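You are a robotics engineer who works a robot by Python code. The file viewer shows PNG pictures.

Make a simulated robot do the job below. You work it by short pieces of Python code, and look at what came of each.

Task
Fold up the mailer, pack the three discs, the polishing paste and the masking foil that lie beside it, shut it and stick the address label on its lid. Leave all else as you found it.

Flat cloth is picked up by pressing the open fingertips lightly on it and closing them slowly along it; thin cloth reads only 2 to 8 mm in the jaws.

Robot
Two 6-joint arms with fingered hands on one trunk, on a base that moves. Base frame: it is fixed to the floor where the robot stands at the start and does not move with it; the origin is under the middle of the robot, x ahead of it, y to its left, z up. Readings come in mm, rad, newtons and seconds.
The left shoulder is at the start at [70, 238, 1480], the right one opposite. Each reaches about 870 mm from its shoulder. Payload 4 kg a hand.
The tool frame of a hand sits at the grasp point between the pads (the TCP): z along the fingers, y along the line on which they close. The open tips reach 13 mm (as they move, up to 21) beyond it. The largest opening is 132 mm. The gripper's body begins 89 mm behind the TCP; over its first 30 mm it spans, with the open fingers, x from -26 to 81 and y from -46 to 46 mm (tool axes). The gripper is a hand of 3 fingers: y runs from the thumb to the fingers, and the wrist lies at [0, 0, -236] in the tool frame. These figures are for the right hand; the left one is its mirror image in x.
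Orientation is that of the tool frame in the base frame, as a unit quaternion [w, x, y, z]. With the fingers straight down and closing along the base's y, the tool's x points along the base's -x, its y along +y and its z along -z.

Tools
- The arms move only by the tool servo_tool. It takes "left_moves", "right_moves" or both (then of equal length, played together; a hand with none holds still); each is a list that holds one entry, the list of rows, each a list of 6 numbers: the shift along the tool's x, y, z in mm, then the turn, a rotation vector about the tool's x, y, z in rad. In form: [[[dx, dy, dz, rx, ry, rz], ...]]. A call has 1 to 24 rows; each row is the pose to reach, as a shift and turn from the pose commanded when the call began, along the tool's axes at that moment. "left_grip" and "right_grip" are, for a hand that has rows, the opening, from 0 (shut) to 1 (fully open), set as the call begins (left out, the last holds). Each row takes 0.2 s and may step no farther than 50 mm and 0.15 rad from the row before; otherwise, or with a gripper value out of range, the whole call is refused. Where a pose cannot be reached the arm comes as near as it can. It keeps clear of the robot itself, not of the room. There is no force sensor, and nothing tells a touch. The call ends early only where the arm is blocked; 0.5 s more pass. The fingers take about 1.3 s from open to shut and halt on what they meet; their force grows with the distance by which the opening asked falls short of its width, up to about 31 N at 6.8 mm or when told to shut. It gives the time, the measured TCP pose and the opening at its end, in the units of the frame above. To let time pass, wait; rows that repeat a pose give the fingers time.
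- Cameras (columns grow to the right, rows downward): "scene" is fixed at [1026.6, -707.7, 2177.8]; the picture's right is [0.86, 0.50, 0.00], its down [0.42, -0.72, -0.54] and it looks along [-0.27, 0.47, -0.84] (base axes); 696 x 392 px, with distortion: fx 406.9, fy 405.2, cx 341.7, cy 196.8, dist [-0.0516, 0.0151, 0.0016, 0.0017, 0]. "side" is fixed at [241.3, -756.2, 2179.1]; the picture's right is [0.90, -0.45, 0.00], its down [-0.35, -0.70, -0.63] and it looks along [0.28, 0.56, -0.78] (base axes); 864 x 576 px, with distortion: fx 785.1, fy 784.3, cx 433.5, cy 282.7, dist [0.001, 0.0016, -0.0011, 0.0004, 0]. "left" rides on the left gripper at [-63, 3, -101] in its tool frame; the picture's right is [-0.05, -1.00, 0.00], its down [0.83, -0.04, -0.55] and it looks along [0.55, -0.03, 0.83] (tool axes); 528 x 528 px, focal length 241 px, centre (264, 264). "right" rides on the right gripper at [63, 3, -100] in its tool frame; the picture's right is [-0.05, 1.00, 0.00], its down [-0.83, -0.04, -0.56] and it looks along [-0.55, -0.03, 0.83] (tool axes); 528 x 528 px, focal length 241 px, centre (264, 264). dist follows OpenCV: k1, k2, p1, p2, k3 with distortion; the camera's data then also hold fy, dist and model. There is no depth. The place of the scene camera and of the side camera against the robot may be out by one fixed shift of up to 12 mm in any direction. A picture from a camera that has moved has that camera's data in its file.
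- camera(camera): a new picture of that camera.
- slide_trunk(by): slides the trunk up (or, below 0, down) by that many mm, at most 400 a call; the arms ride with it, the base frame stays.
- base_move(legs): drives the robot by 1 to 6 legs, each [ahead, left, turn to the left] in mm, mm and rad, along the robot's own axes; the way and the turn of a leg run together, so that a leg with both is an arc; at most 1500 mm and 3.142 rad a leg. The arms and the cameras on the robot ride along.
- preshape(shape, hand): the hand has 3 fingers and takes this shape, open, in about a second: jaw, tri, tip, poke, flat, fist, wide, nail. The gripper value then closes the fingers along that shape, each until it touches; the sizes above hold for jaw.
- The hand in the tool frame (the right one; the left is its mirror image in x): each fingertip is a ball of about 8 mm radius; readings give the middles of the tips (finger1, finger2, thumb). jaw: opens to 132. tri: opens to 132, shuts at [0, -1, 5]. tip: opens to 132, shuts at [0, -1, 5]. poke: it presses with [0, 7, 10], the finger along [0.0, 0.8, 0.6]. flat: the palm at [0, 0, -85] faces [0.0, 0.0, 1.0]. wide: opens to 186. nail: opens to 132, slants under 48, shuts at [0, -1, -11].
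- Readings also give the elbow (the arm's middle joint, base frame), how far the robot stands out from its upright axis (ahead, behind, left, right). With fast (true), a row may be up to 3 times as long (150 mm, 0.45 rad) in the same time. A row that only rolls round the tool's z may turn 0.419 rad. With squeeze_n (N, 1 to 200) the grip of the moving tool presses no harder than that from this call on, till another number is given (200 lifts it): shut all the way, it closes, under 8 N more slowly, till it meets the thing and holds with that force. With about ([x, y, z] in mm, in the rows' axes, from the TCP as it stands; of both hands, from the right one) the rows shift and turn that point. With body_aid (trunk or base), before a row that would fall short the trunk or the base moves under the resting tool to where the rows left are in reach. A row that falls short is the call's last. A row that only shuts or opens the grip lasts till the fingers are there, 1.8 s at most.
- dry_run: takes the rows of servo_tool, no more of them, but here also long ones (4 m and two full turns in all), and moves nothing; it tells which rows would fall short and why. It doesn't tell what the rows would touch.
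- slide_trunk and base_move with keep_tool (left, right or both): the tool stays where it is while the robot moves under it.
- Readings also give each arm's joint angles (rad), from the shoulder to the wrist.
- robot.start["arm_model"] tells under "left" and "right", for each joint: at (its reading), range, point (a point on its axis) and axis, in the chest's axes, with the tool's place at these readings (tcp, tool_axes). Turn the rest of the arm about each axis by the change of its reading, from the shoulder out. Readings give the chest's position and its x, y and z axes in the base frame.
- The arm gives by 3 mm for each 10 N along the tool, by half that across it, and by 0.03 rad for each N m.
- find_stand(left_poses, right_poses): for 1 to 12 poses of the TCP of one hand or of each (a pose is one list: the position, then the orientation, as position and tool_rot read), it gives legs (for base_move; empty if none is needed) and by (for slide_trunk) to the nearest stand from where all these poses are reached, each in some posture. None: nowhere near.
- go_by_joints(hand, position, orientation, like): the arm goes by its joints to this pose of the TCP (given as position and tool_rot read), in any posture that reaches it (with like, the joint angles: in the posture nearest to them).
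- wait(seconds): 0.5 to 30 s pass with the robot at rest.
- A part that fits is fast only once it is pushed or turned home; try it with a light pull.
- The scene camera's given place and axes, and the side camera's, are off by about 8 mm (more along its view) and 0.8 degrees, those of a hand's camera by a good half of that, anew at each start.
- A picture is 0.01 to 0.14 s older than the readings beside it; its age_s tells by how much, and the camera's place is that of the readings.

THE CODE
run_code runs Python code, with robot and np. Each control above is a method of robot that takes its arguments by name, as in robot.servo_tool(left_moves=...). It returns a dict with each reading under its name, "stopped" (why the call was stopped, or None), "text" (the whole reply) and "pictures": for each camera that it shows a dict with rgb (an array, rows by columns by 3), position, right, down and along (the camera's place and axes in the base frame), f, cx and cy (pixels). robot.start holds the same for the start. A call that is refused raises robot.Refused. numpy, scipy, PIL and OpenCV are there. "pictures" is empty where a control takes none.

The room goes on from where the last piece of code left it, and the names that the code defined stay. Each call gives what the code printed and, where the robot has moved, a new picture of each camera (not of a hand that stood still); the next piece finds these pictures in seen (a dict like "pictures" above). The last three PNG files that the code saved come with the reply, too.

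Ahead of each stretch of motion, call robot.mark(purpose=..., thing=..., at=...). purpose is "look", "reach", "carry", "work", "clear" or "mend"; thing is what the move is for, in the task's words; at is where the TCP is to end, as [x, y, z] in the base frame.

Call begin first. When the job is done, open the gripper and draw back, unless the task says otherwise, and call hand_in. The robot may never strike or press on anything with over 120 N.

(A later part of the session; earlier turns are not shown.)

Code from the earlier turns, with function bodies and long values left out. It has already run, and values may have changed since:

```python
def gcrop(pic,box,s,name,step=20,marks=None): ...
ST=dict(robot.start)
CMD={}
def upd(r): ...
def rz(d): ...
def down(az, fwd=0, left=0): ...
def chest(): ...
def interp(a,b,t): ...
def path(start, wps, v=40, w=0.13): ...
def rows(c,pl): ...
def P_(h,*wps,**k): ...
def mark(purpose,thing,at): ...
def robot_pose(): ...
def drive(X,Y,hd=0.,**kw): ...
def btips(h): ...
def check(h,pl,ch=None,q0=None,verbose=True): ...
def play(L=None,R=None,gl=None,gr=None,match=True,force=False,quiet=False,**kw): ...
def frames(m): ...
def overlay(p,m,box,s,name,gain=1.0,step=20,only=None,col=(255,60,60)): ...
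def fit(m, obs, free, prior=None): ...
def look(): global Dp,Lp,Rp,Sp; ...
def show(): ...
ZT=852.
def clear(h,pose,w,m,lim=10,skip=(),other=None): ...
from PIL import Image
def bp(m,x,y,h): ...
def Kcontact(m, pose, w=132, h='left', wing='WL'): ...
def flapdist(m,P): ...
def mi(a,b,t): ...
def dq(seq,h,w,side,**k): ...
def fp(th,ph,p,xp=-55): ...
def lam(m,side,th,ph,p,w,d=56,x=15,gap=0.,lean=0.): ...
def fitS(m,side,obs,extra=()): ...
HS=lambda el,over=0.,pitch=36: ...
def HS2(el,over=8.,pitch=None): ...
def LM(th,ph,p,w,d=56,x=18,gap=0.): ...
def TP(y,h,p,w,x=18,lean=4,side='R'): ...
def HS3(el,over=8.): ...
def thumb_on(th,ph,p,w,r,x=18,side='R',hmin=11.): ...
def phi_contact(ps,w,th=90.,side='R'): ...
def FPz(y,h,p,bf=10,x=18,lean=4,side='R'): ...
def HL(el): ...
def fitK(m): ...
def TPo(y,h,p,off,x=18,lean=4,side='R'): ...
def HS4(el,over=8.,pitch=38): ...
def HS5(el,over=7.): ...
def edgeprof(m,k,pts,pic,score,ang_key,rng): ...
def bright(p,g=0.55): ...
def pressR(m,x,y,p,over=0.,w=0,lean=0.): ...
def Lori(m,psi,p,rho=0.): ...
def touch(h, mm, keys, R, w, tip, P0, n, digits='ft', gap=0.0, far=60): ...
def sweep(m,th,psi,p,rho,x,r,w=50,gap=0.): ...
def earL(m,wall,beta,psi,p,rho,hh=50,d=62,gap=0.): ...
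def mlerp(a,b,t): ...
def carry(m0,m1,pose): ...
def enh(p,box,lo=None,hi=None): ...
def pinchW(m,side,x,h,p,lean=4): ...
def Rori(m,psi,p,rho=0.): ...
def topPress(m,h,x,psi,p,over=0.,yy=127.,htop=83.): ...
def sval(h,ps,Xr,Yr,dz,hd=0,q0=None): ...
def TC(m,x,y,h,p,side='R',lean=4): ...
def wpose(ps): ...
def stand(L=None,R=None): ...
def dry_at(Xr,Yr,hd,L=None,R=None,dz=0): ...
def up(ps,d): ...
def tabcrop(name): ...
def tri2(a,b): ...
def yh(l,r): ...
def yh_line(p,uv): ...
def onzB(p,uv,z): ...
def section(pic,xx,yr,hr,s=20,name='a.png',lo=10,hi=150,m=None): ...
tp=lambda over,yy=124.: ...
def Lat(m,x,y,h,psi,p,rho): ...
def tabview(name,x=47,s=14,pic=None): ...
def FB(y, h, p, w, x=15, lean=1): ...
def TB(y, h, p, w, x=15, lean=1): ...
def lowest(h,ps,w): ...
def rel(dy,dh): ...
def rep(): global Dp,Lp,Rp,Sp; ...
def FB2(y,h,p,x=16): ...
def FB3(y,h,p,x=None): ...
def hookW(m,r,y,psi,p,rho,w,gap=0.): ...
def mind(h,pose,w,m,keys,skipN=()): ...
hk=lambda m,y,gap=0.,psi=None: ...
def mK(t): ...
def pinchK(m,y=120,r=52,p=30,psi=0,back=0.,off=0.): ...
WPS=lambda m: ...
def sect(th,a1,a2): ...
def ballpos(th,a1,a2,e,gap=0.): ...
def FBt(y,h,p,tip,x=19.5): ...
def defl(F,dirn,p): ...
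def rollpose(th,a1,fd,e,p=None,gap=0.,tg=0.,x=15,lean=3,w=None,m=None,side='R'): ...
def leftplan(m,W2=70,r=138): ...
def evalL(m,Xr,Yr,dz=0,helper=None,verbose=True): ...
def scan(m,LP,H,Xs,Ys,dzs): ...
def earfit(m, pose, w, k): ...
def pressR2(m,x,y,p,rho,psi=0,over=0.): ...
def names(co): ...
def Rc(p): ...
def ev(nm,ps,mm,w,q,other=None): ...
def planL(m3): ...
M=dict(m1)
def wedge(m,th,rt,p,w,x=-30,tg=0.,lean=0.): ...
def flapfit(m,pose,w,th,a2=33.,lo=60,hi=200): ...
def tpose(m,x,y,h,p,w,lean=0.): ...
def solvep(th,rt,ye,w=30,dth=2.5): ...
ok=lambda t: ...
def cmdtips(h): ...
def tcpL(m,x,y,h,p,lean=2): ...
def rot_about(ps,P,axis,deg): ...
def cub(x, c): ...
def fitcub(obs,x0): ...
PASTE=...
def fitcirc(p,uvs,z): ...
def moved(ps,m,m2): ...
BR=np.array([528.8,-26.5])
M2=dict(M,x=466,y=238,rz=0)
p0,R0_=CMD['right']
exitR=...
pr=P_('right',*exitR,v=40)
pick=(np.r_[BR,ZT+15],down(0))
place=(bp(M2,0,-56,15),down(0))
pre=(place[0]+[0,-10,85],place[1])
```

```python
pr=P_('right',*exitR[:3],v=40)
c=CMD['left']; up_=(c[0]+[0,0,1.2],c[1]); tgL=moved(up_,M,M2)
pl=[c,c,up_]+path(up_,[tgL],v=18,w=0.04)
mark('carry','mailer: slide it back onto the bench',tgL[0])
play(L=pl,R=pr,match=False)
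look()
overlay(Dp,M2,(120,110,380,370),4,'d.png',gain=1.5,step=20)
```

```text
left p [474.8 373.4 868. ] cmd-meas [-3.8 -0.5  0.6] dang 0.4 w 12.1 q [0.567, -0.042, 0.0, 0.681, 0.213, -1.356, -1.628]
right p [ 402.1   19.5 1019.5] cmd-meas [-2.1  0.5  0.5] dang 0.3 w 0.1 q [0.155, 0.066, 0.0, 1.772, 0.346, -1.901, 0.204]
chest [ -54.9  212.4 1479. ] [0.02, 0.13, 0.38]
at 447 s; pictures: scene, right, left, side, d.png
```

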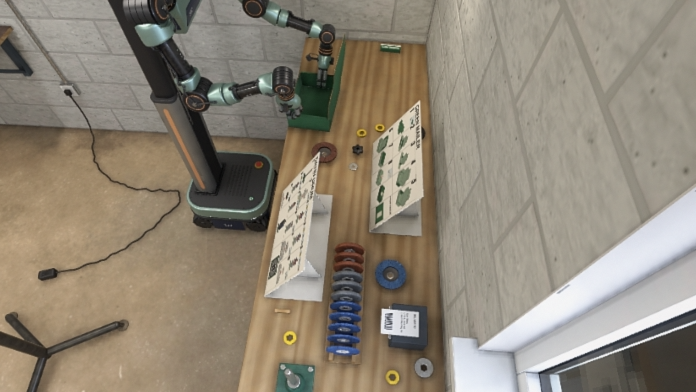

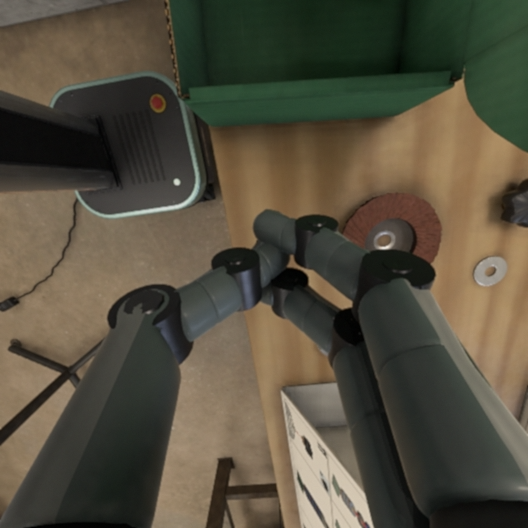

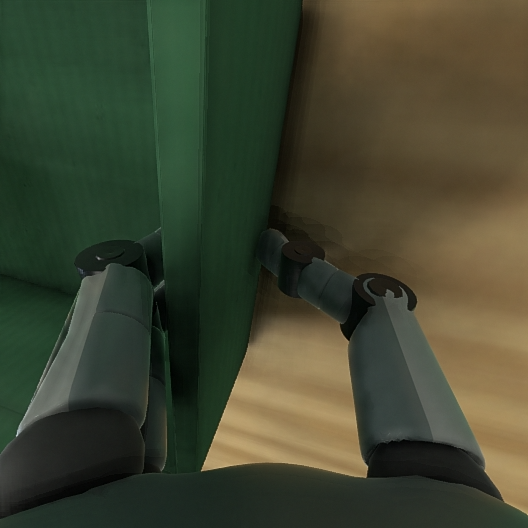

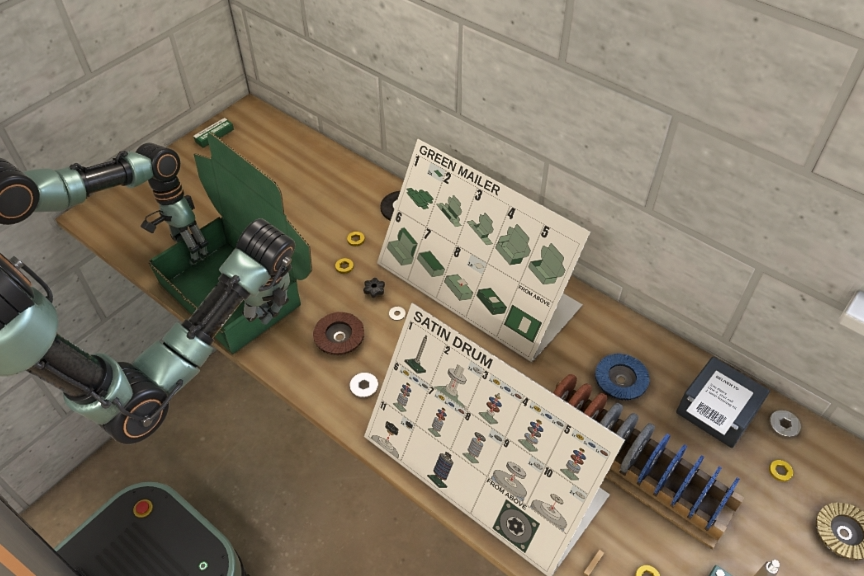

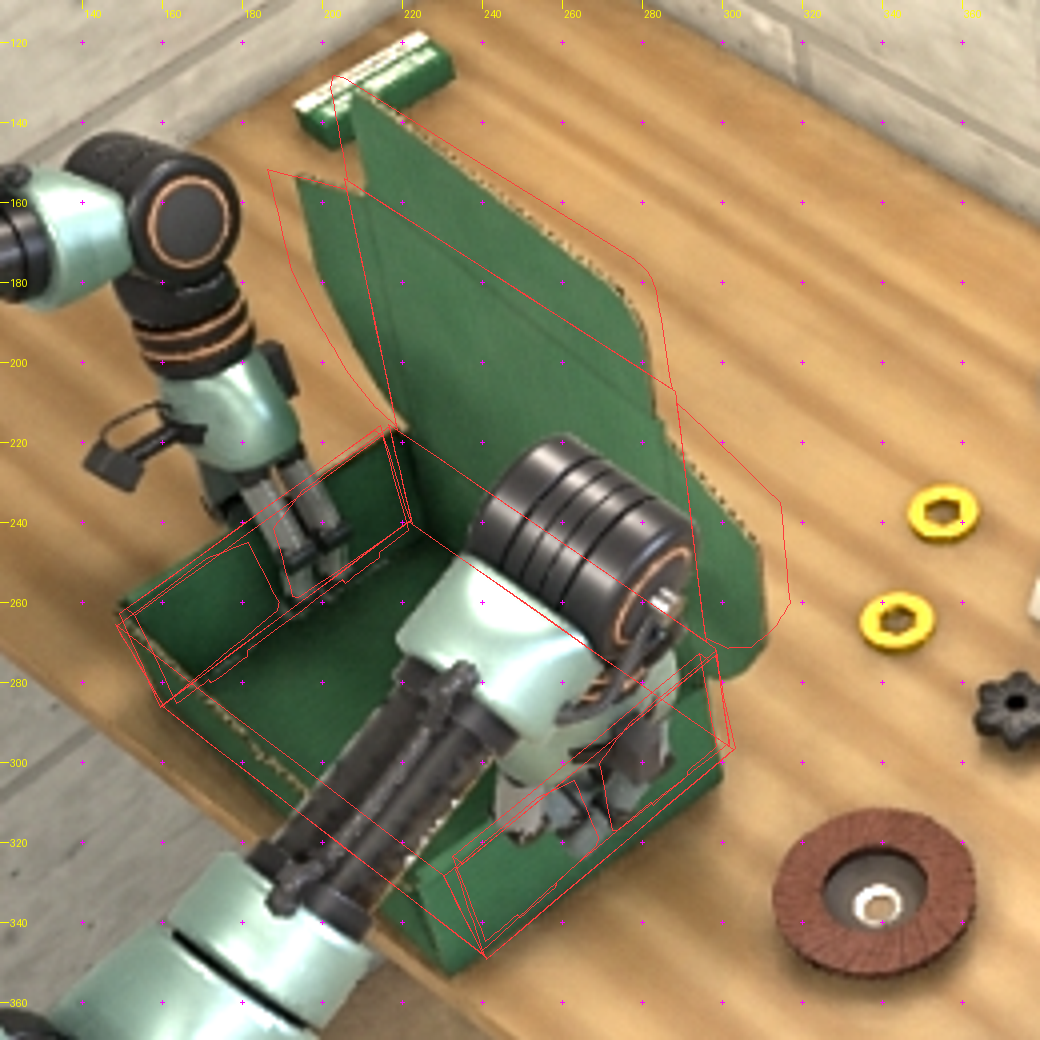

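```python
obs=[(Dp,'SR',(-89.5,-132.5),(232,353)),(Dp,'SR',(89.5,-132.5),(299.7,304.5)),(Dp,'lid',(342,122),(210.5,157.5)),(Dp,'WL',(312,191),(193,153.5)),(Dp,'K',(167,129.3),(220,216)),(Dp,'SL',(-89.5,210.5),(149.5,260)),(Dp,'SR',(-89.5,-210.5),(222.5,331)),
(Rp,'SR',(-89.5,-132.5),(212,127)),(Rp,'SR',(89.5,-132.5),(392,118)),(Rp,'SR',(-89.5,-210.5),(186,100)),(Rp,'SR',(89.5,-210.5),(456,83))]
m1=fit(dict(M2,rz=-5,x=456),obs,['x','y','rz','K','lid'])
overlay(Rp,m1,(100,0,528,300),2.5,'r.png',gain=1.3,step=40)
```

```text
{'x': 458.5, 'y': 237.0, 'rz': -5.2, 'K': 88.0, 'lid': -2.5} res [-0.5  0.4 -0.2 -0.4 -0.7 -1.6 -0.2 -1.4  0.3  1.  -0.2  0.1  0.9 -0.   0.2 -1.9  1.5 -2.9  0.4  0.4 -6.8  1.8]
at 447 s; pictures: r.png
```

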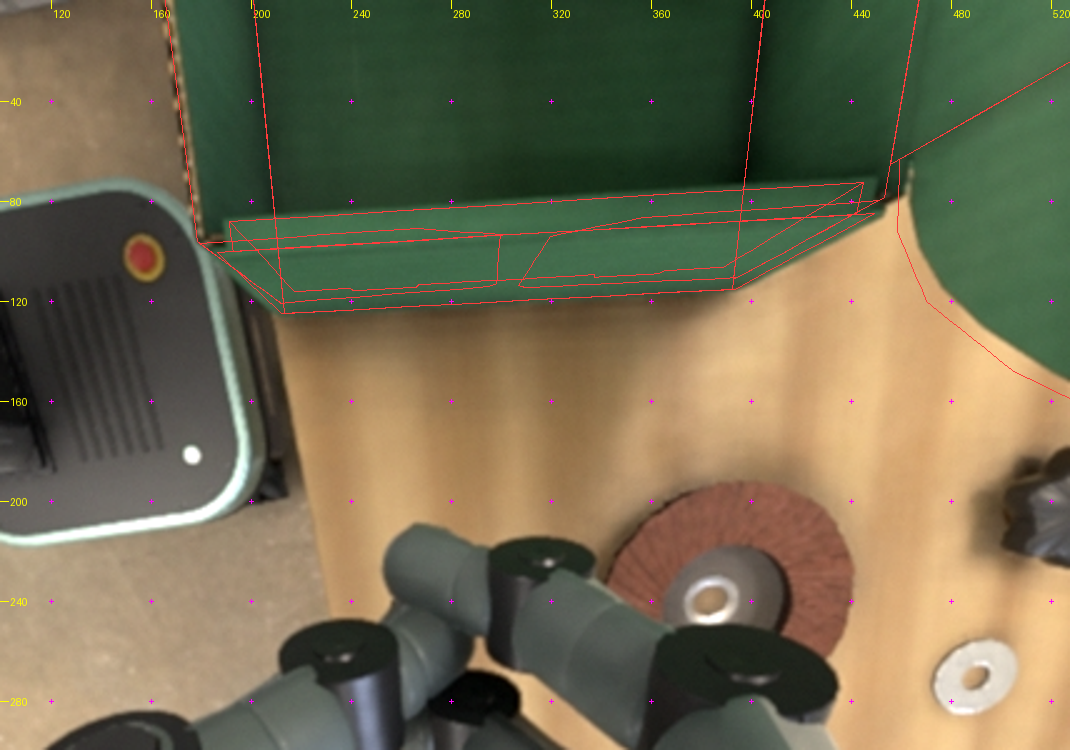

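```python
tg=rot_about(CMD['left'],btips('left').mean(0),[0,0,1],6.0)
mark('carry','mailer: slide it back onto the bench',tg[0])
play(L=P_('left',tg,w=0.04),quiet=True)
c=CMD['left']
wp=[c+(5,),(c[0]-c[1][:,2]*4,c[1],4),(c[0]-c[1][:,2]*100+[0,4,0],c[1],35)]
pl=[c]+P_('left',*wp[1:])
mark('clear','mailer',pl[-1][0])
play(L=pl,gl=58/132)
look()
overlay(Dp,dict(M2,x=470),(120,110,380,370),4,'d.png',gain=1.7,step=20,only=('base',))
Image.fromarray(np.clip(Lp['rgb']*1.7,0,255).astype(np.uint8)).resize((1056,1056),Image.LANCZOS).save('l.png')
```

```text
left p [476.7 403.7 963.8] cmd-meas [ 1.1 -2.2  1.3] dang 0.2 w 58.3 q [0.45, 0.019, 0.0, 1.185, 0.271, -1.716, -1.468]
right p [ 402.1   20.1 1019.4] cmd-meas [-2.1 -0.1  0.6] dang 0.2 w 0.1 q [0.155, 0.066, 0.0, 1.772, 0.347, -1.901, 0.202]
chest [ -54.7  212.8 1479. ] [0.0, 0.14, 0.39]
at 452 s; pictures: scene, left, side, d.png, l.png
```

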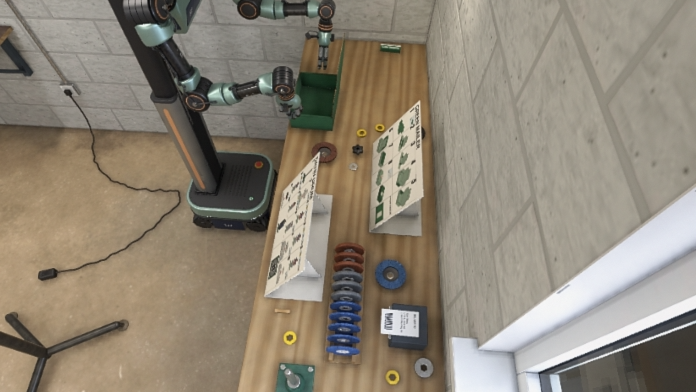

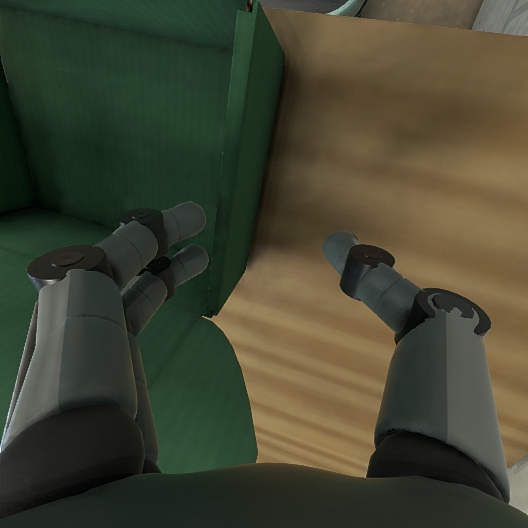

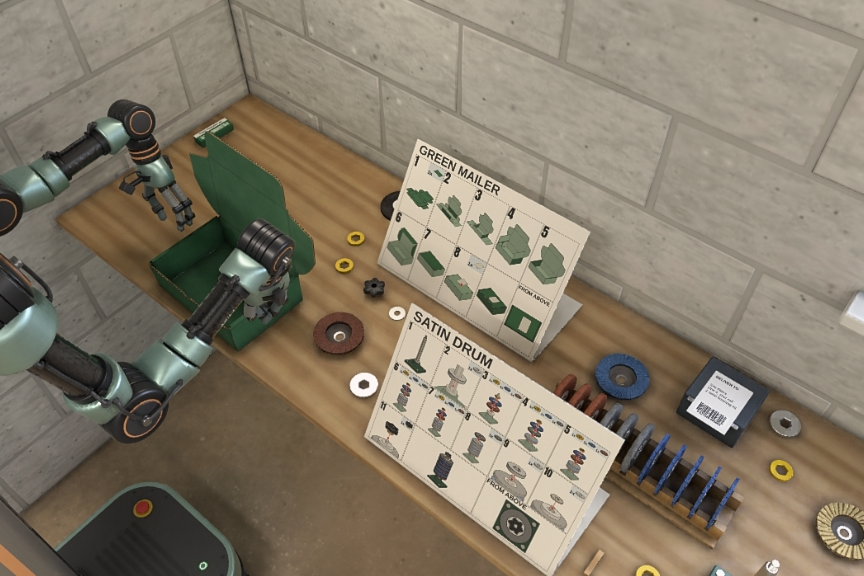

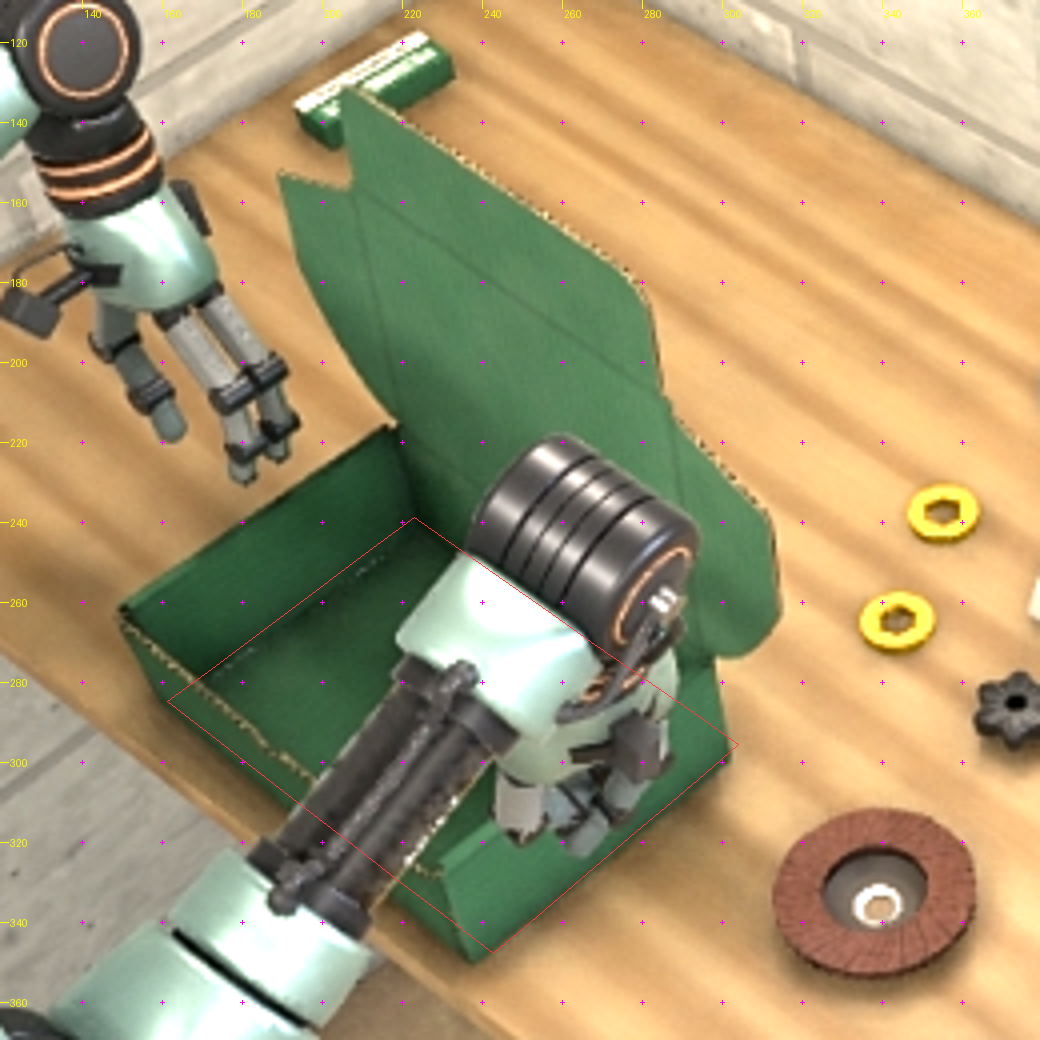

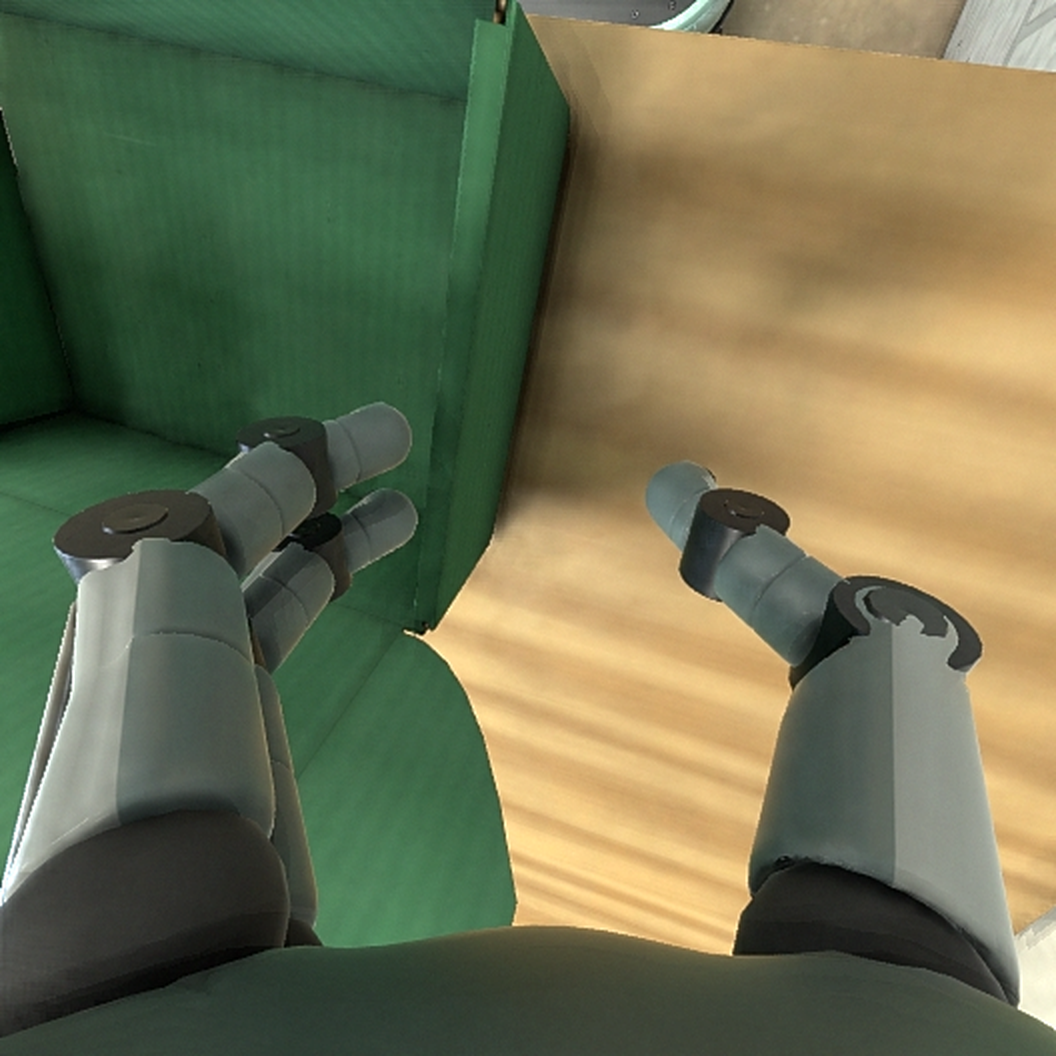

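```python
obs=[(Dp,'SR',(-89.5,-132.5),(237.7,350)),(Dp,'SR',(89.5,-132.5),(302,299.5)),(Dp,'lid',(342,122),(207,156.5)),(Dp,'WL',(312,191),(189,152.5)),(Dp,'K',(167,129.3),(218,215.5)),(Dp,'SL',(-89.5,210.5),(149.5,260.5)),(Dp,'SR',(-89.5,-210.5),(229,328)),(Dp,'WR',(312,-191),(312.3,239)),
(Lp,'SL',(-89.5,132.5),(285,54)),(Lp,'SL',(89.5,132.5),(246,270)),(Lp,'SL',(89.5,210.5),(215,314)),(Lp,'base',(88.5,-125),(37,205))]
M=fit(dict(M2,rz=-1,x=466),obs,['x','y','rz','K','lid']); M.update(F=88)
def ride(ps,Xr,Yr,hd):
    # where a hand must be now so that it is at ps once the chest stands at Xr,Yr,hd
    cp,cR=chest(); h0=np.degrees(np.arctan2(cR[1,0],cR[0,0])); T=rz(h0-hd)
    return T@(ps[0]-np.array([Xr,Yr,0]))+np.array([cp[0],cp[1],0]),T@ps[1]
def ridepath(ps,Xr,Yr,hd,n=8):
    cp,cR=chest(); h0=np.degrees(np.arctan2(cR[1,0],cR[0,0])); out=[]
    for t in np.linspace(0,1,n):
        T=rz((hd-h0)*t); out.append((T@(ps[0]-np.array([cp[0],cp[1],0]))+np.array([cp[0]+(Xr-cp[0])*t,cp[1]+(Yr-cp[1])*t,0]),T@ps[1]))
    return out
def driveC(Xr,Yr,hd,**kw):
    x,y,th=robot_pose(); cp=chest()[0]; return drive(Xr,Yr,hd,**kw)
STD=(178,358,5)
gP=(np.array([789,670,ZT+17.]),down(86.3,20,6)); preP=(gP[0]-gP[1][:,2]*115+[0,-12,0],gP[1])
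preB=(np.r_[BR+[-3,-8],ZT+125],down(0))
rL,rR=ride(preP,*STD),ride(preB,*STD); print(rL[0].round(),rR[0].round())
pl=P_('left',(np.array([478,470,985.]),interp(CMD['left'],rL,0.5)[1]),rL,v=45,w=0.145); pr=P_('right',rR,v=45,w=0.145)
check('left',pl); check('right',pr)
print([clear('left',ps,58,M,lim=20) for ps in pl]); print([clear('left',ps,58,M,lim=20) for ps in ridepath(rL,*STD)]); print([clear('right',ps,132,M,lim=20) for ps in ridepath(rR,*STD)])
```

```text
{'x': 462.0, 'y': 237.4, 'rz': -2.0, 'K': 85.9, 'lid': 0.2} res [-0.7  1.4 -0.5  0.4 -0.  -1.4 -0.3 -0.4  0.4  0.5 -0.6  1.7  0.2  1.  -0.1  0.5 -0.2  1.8 -0.9 -1.6  0.4 -0.7  3.5  1.2]
[538. 455. 976.] [ 260. -206.  977.]
left n 20 ikerr 0.0 margin 0.31 self 0.11 |j6|>1.34 jump 0.15 armYmax 597 armZmin 1108 q [0.32, -0.04, 0.0, 1.38, -0.11, -1.35, 1.41]
right n 6 ikerr 0.0 margin 0.13 self 0.33 |j6|>1.39 jump 0.17 armYmax -7 armZmin 1103 q [-0.42, 0.92, 0.0, 1.95, 0.83, -1.39, 0.39]
[[], [], [], [], [], [], [], [], [], [], [], [], [], [], [], [], [], ['WL:cam 18'], ['WL:cam 11'], ['WL:cam 7']]
[['WL:cam 7'], ['WL:tprox 9'], [], [], [], [], [], []]
[[], [], [], [], [], [], [], ['WR:cam 12']]
at 452 s; pictures: none, as the robot has not moved
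```

```python
gP=(np.array([789,670,ZT+17.]),down(-93.7,20,6)); preP=(gP[0]-gP[1][:,2]*115+[0,-4,0],gP[1])
rL=ride(preP,*STD); print(rL[0].round())
pl=P_('left',(np.array([486,455,978.]),interp(CMD['left'],rL,0.6)[1]),(rL[0]+[-15,8,0],rL[1]),v=30,w=0.145); pr=P_('right',rR,v=45,w=0.145)
check('left',pl)
c1=[clear('left',ps,66,M,lim=20) for ps in pl+ridepath(pl[-1],*STD)]; print(c1)
mind_=min([int(s.split()[-1]) for c in c1 for s in c]+[99]); print(mind_)
if mind_>=8:
    mark('reach','brown disc and polishing paste',preB[0])
    play(L=pl,R=pr,gl=66/132,gr=1,quiet=True)
    driveC(*STD); show(); look()
    Image.fromarray(Lp['rgb']).resize((1056,1056),Image.LANCZOS).save('l.png'); Image.fromarray(Rp['rgb']).resize((1056,1056),Image.LANCZOS).save('r.png')
```

```text
[539. 463. 976.]
left n 5 ikerr 0.0 margin 0.33 self 0.15 |j6|>1.37 jump 0.12 armYmax 534 armZmin 1114 q [0.27, -0.0, 0.0, 1.45, -0.07, -1.37, -1.74]
[[], [], [], [], [], [], ['WL:fprox 19'], [], [], [], [], [], ['roomwall:tprox 18']]
18
robot 174.3 355.9 5.34 None [605.0, 258.0, 327.0, 569.0]
left p [732.  665.9 977.3] cmd-meas [0. 0. 0.] dang 0.0 w 65.7 q [0.265, 0.005, 0.0, 1.466, -0.066, -1.374, -1.74]
right p [529.6 -33.7 977.4] cmd-meas [0. 0. 0.] dang 0.0 w 131.9 q [-0.422, 0.918, 0.0, 1.951, 0.829, -1.396, 0.393]
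chest [ 176.1  355.7 1478.7] [0.01, 0.14, 5.18]
at 457 s; pictures: scene, right, left, side, l.png, r.png
```

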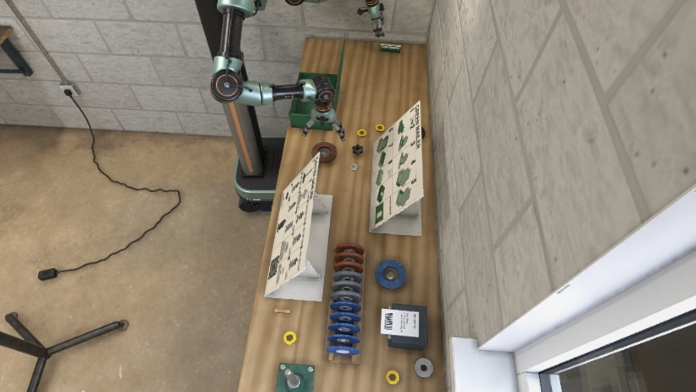

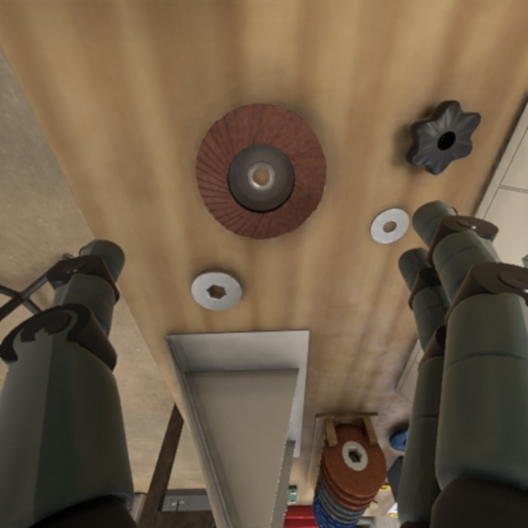

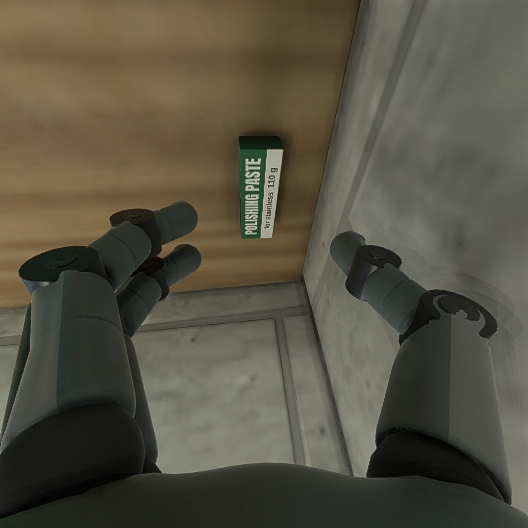

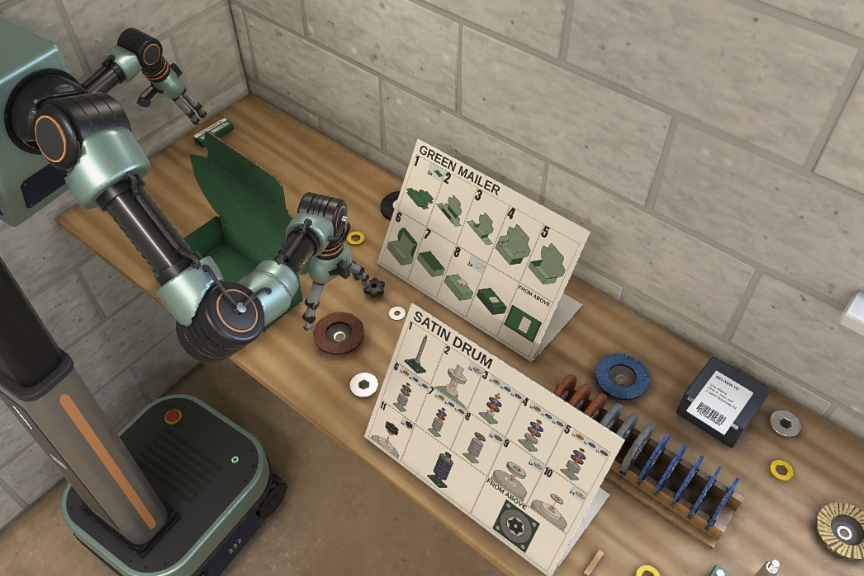

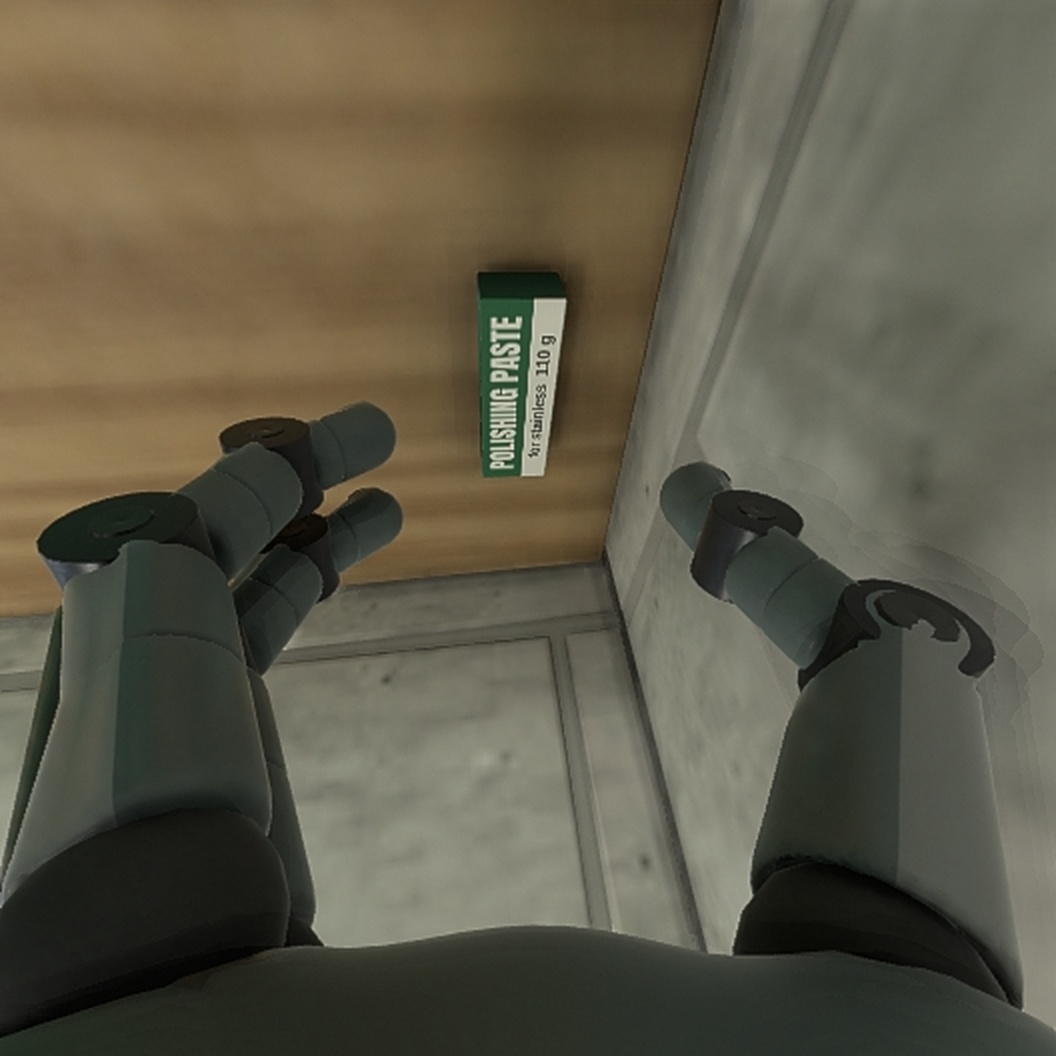

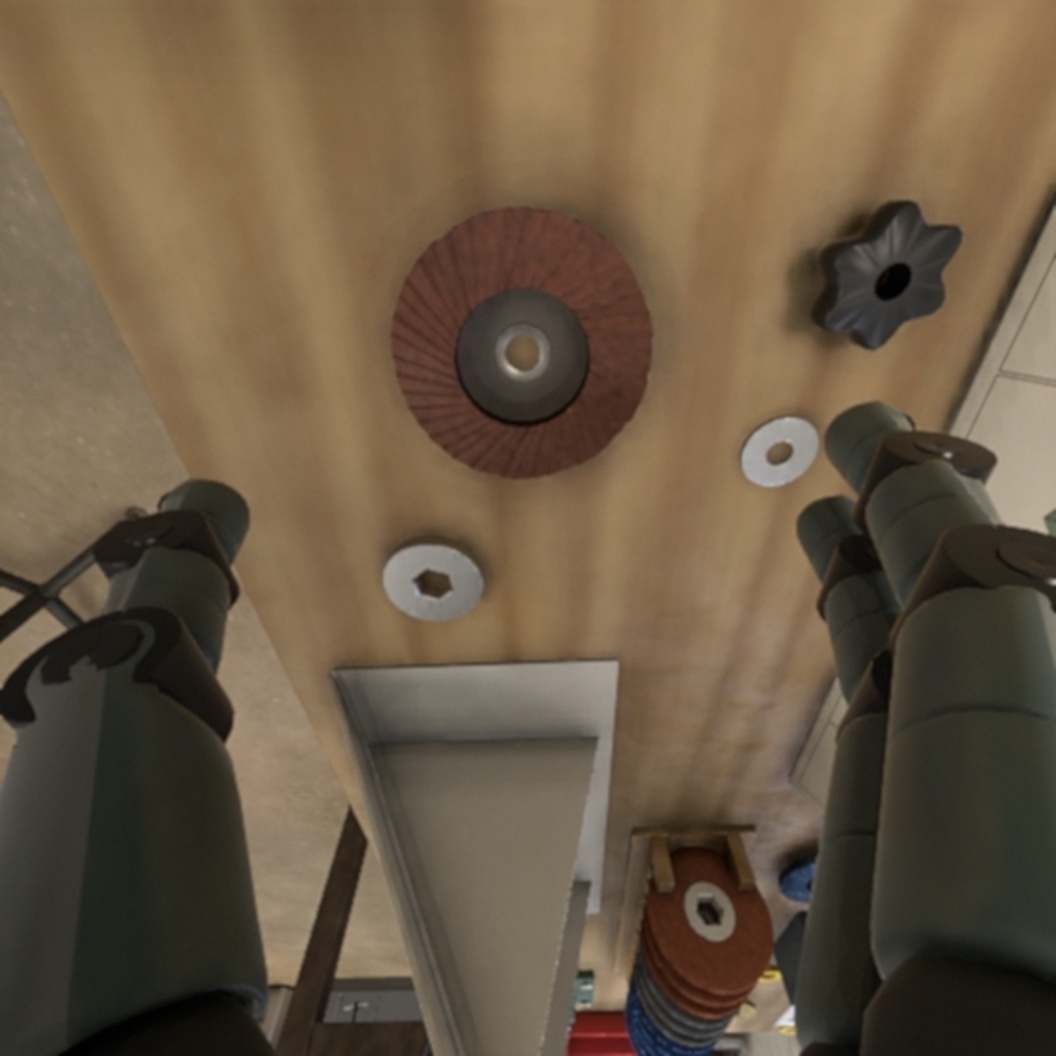

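```python
PASTE=fitcub([(Lp,(-1,1,1),(283,149)),(Lp,(-1,-1,1),(239.5,149)),(Lp,(1,1,1),(272.5,238)),(Lp,(1,-1,1),(241.5,238.5)),(Lp,(-1,-1,0),(238.5,136)),(Lp,(-1,1,0),(280,136))],PASTE)
print('wall',onzB(Lp,(345,50),ZT).round(),onzB(Lp,(305,265),ZT).round())
for z in (10,14): print(z,fitcirc(Rp,[(196,170),(215,122),(261,103.5),(305,120),(326,170),(305,219),(261,239),(216,218)],ZT+z))
print('bore',fitcirc(Rp,[(247.5,176),(261.5,162),(275.5,176),(261.5,190.5)],ZT+1))
```

```text
[787.8 668.9  -3.4 100.5  34.   20.2] [ 0.5 -0.1  0.1 -0.  -0.2 -0.4  0.1  0.4 -0.2 -0.  -0.4  0.2]
wall [685. 730. 852.] [926. 736. 852.]
10 (array([528.2, -29.3,  54.5]), array([-0.1,  0.2, -0.3,  0.6, -0. , -1. ,  1.3, -0.6]))
14 (array([528.3, -28.2,  53.5]), array([-0.1,  0.2, -0.3,  0.5, -0. , -1. ,  1.3, -0.6]))
bore (array([528.6, -28.4,  12.2]), array([ 0.1, -0.1,  0.1, -0.1]))
at 457 s; pictures: none, as the robot has not moved
```

```python
gcrop(Rp,(250,440,430,528),7,'r.png',step=20)
print([onzB(Rp,uv,z).round() for uv,z in (((285,507),ZT+40),((314,507),ZT+40),((285,520),ZT+80),((293,495),ZT))])
```

```text
[array([ 550., -894.,  892.]), array([ 629., -896.,  892.]), array([ 546., -803.,  932.]), array([ 577., -966.,  852.])]
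at 457 s; pictures: r.png
```

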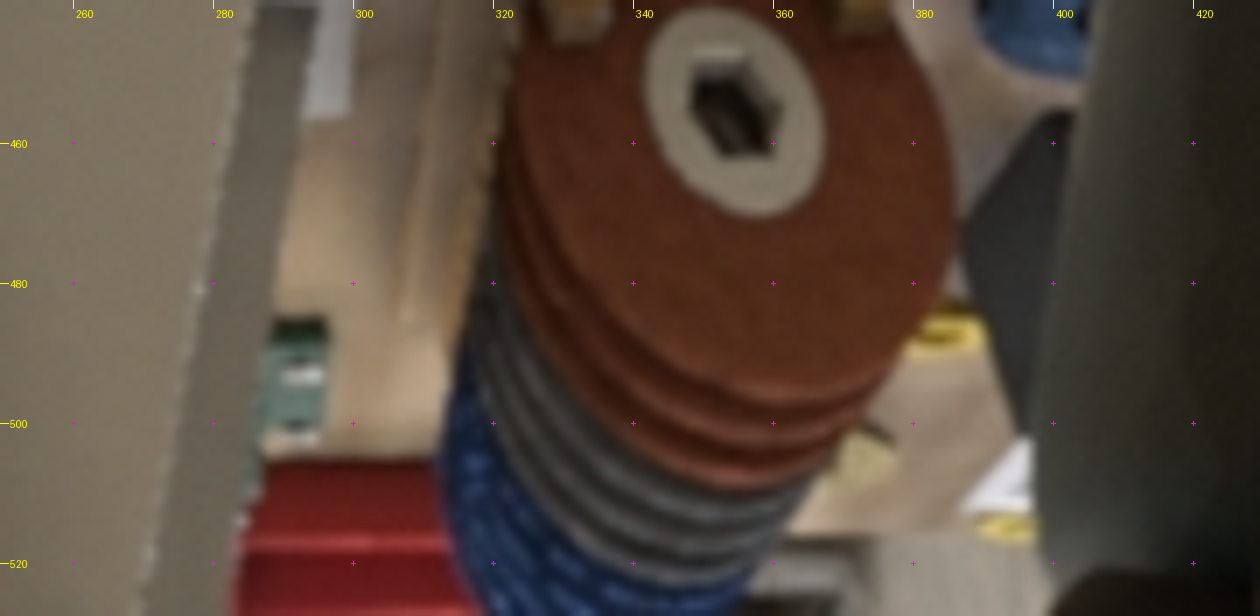

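```python
gB=(np.array([528.4,-28.,ZT+15.5]),down(0))
RP=down(-93.4,12,4); gP=(np.array([786.5,669,ZT+13.5])-RP[:,2]*4.5,RP)
print(gP[0].round(1),clear('left',gP,54,M,lim=15),clear('right',gB,132,M,lim=15))
pl=P_('left',(gP[0]-RP[:,2]*40,RP),gP+(16,),v=30); pr=P_('right',(gB[0]+[0,0,40],gB[1]),gB+(16,),v=30)
check('left',pl); check('right',pr)
mark('reach','brown disc and polishing paste',gB[0])
play(L=pl,R=pr,gl=56/132)
look()
Image.fromarray(np.hstack([Lp['rgb'],Rp['rgb']])).resize((1584,792),Image.LANCZOS).save('l.png')
```

```text
[785.6 668.7 869.9] ['bench:ftip 0', 'roomwall:tprox 11'] ['WR:cam 9', 'bench:ftip 3']
left n 6 ikerr 2.9 margin 0.15 self 0.17 |j6|>0.81 jump 0.29 armYmax 714 armZmin 1046 q [0.84, 0.01, 0.0, 0.19, -0.06, -0.81, -1.7]
right n 6 ikerr 0.0 margin 0.58 self 0.70 |j6|>1.31 jump 0.12 armYmax 34 armZmin 1049 q [-0.29, 0.55, 0.0, 1.6, 0.55, -1.31, 0.11]
left p [785.4 668.1 870.2] cmd-meas [ 0.2  0.6 -0.3] dang 0.1 w 55.5 q [0.845, 0.009, 0.0, 0.188, -0.059, -0.815, -1.695]
right p [525.3 -27.1 867. ] cmd-meas [ 3.1 -0.9  0.5] dang 0.2 w 131.9 q [-0.302, 0.553, 0.0, 1.616, 0.55, -1.309, 0.112]
chest [ 176.8  356.  1479.6] [0.05, 0.11, 5.18]
at 459 s; pictures: scene, right, left, side, l.png
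```

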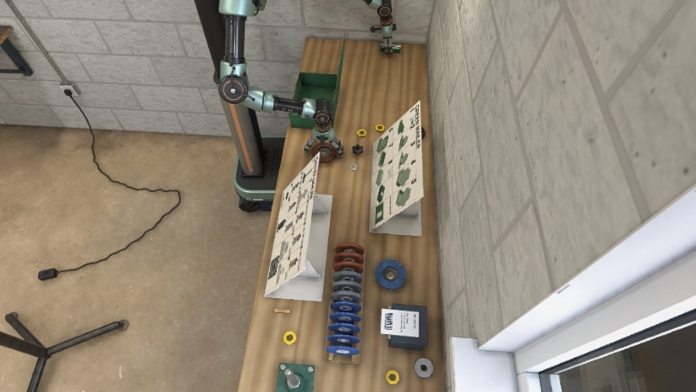

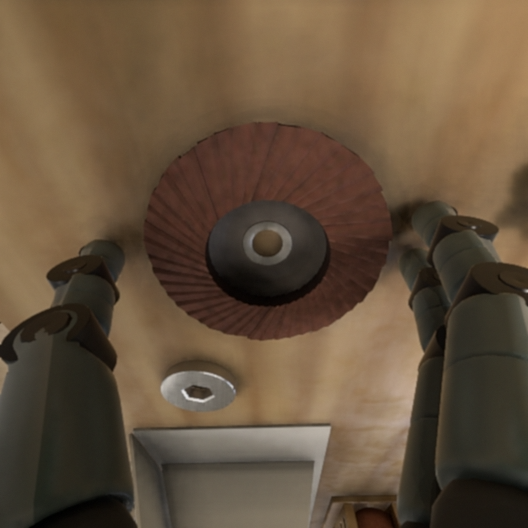

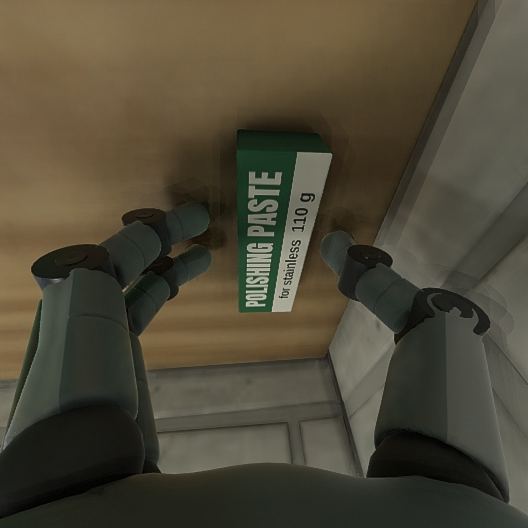

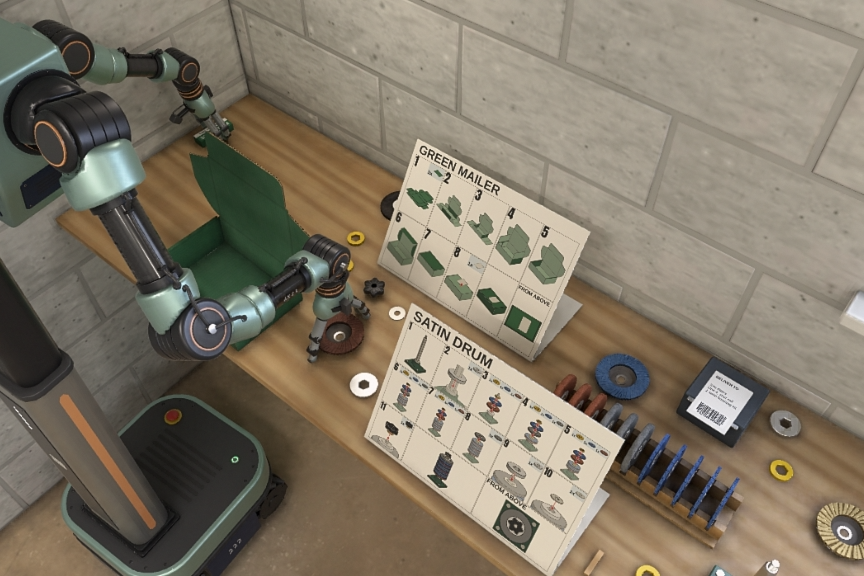

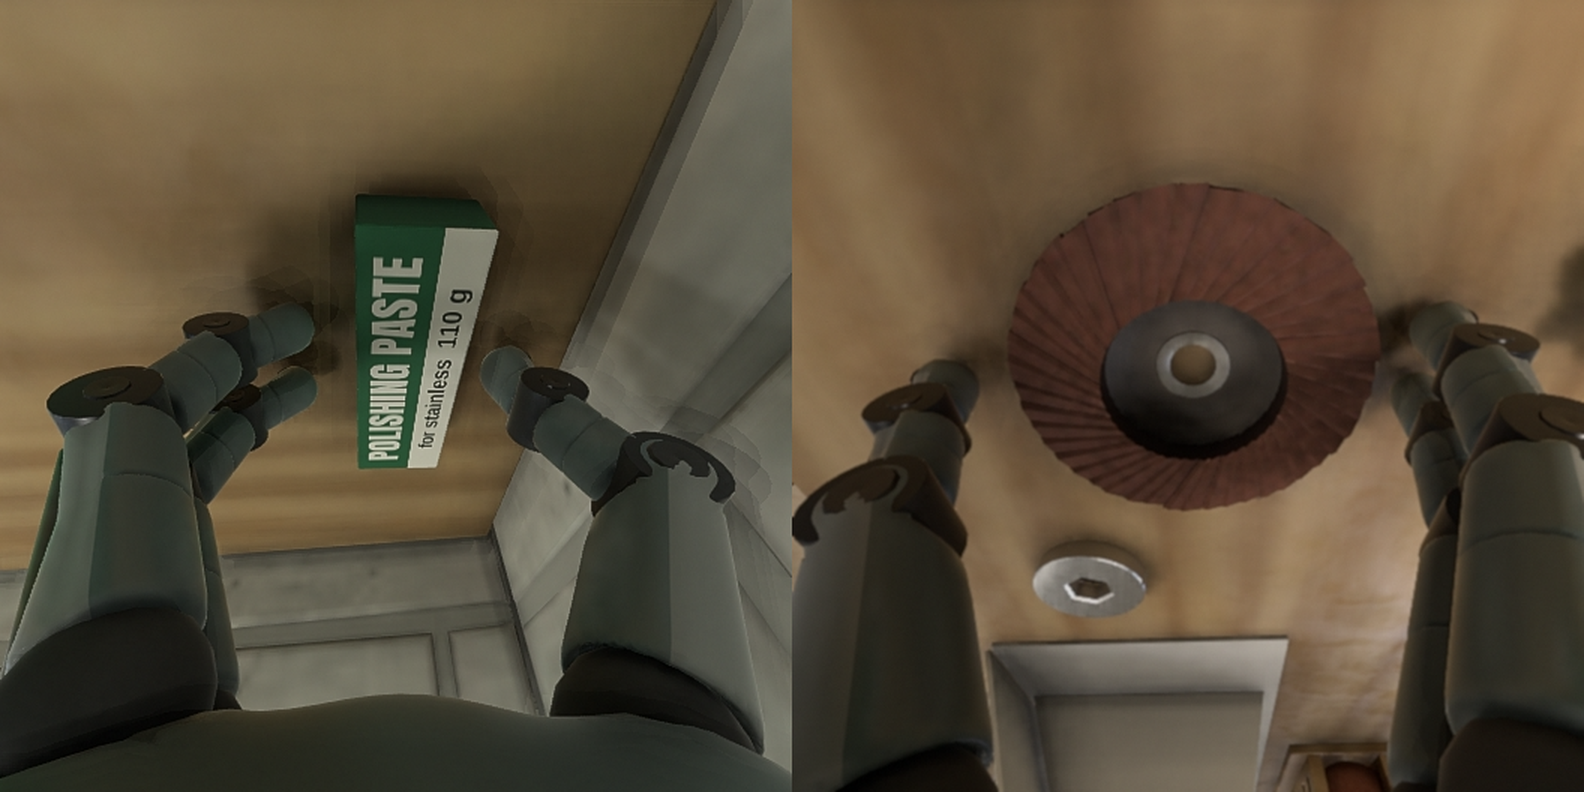

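```python
for z in (8,11,14,17): print(z,fitcirc(Rp,[(144,225),(170,158),(264,121.5),(360,157),(392,225),(355,300),(267,340),(178,305)],ZT+z)[0])
mark('reach','brown disc and polishing paste',gB[0])
z6=[[[0,0,0,0,0,0]]]
r=upd(robot.servo_tool(left_moves=z6,right_moves=z6,left_grip=0,right_grip=0,squeeze_n=20)); show()
print(ST['left_fingertips'],ST['right_fingertips']); look()
Image.fromarray(np.hstack([Lp['rgb'],Rp['rgb']])).resize((1584,792),Image.LANCZOS).save('l.png')
```

```text
8 [529.  -32.7  58.7]
11 [529.1 -30.8  56.9]
14 [529.1 -28.9  55.2]
17 [529.2 -27.   53.4]
left p [785.5 668.  868.2] cmd-meas [0.1 0.7 1.7] dang 0.1 w 32.0 q [0.841, 0.009, 0.0, 0.19, -0.061, -0.812, -1.695]
right p [525.5 -27.1 866.9] cmd-meas [ 2.9 -0.9  0.6] dang 0.2 w 95.8 q [-0.302, 0.553, 0.0, 1.616, 0.55, -1.309, 0.112]
chest [ 177.2  356.3 1479.5] [0.03, 0.13, 5.18]
[[-11.7, 18.2, 5.1], [11.8, 19.4, 4.7], [-0.4, -27.5, 2.9]] [[12.1, 55.4, 4.8], [-11.7, 55.1, 4.8], [0.6, -59.3, 4.3]]
at 462 s; pictures: scene, right, left, side, l.png
```

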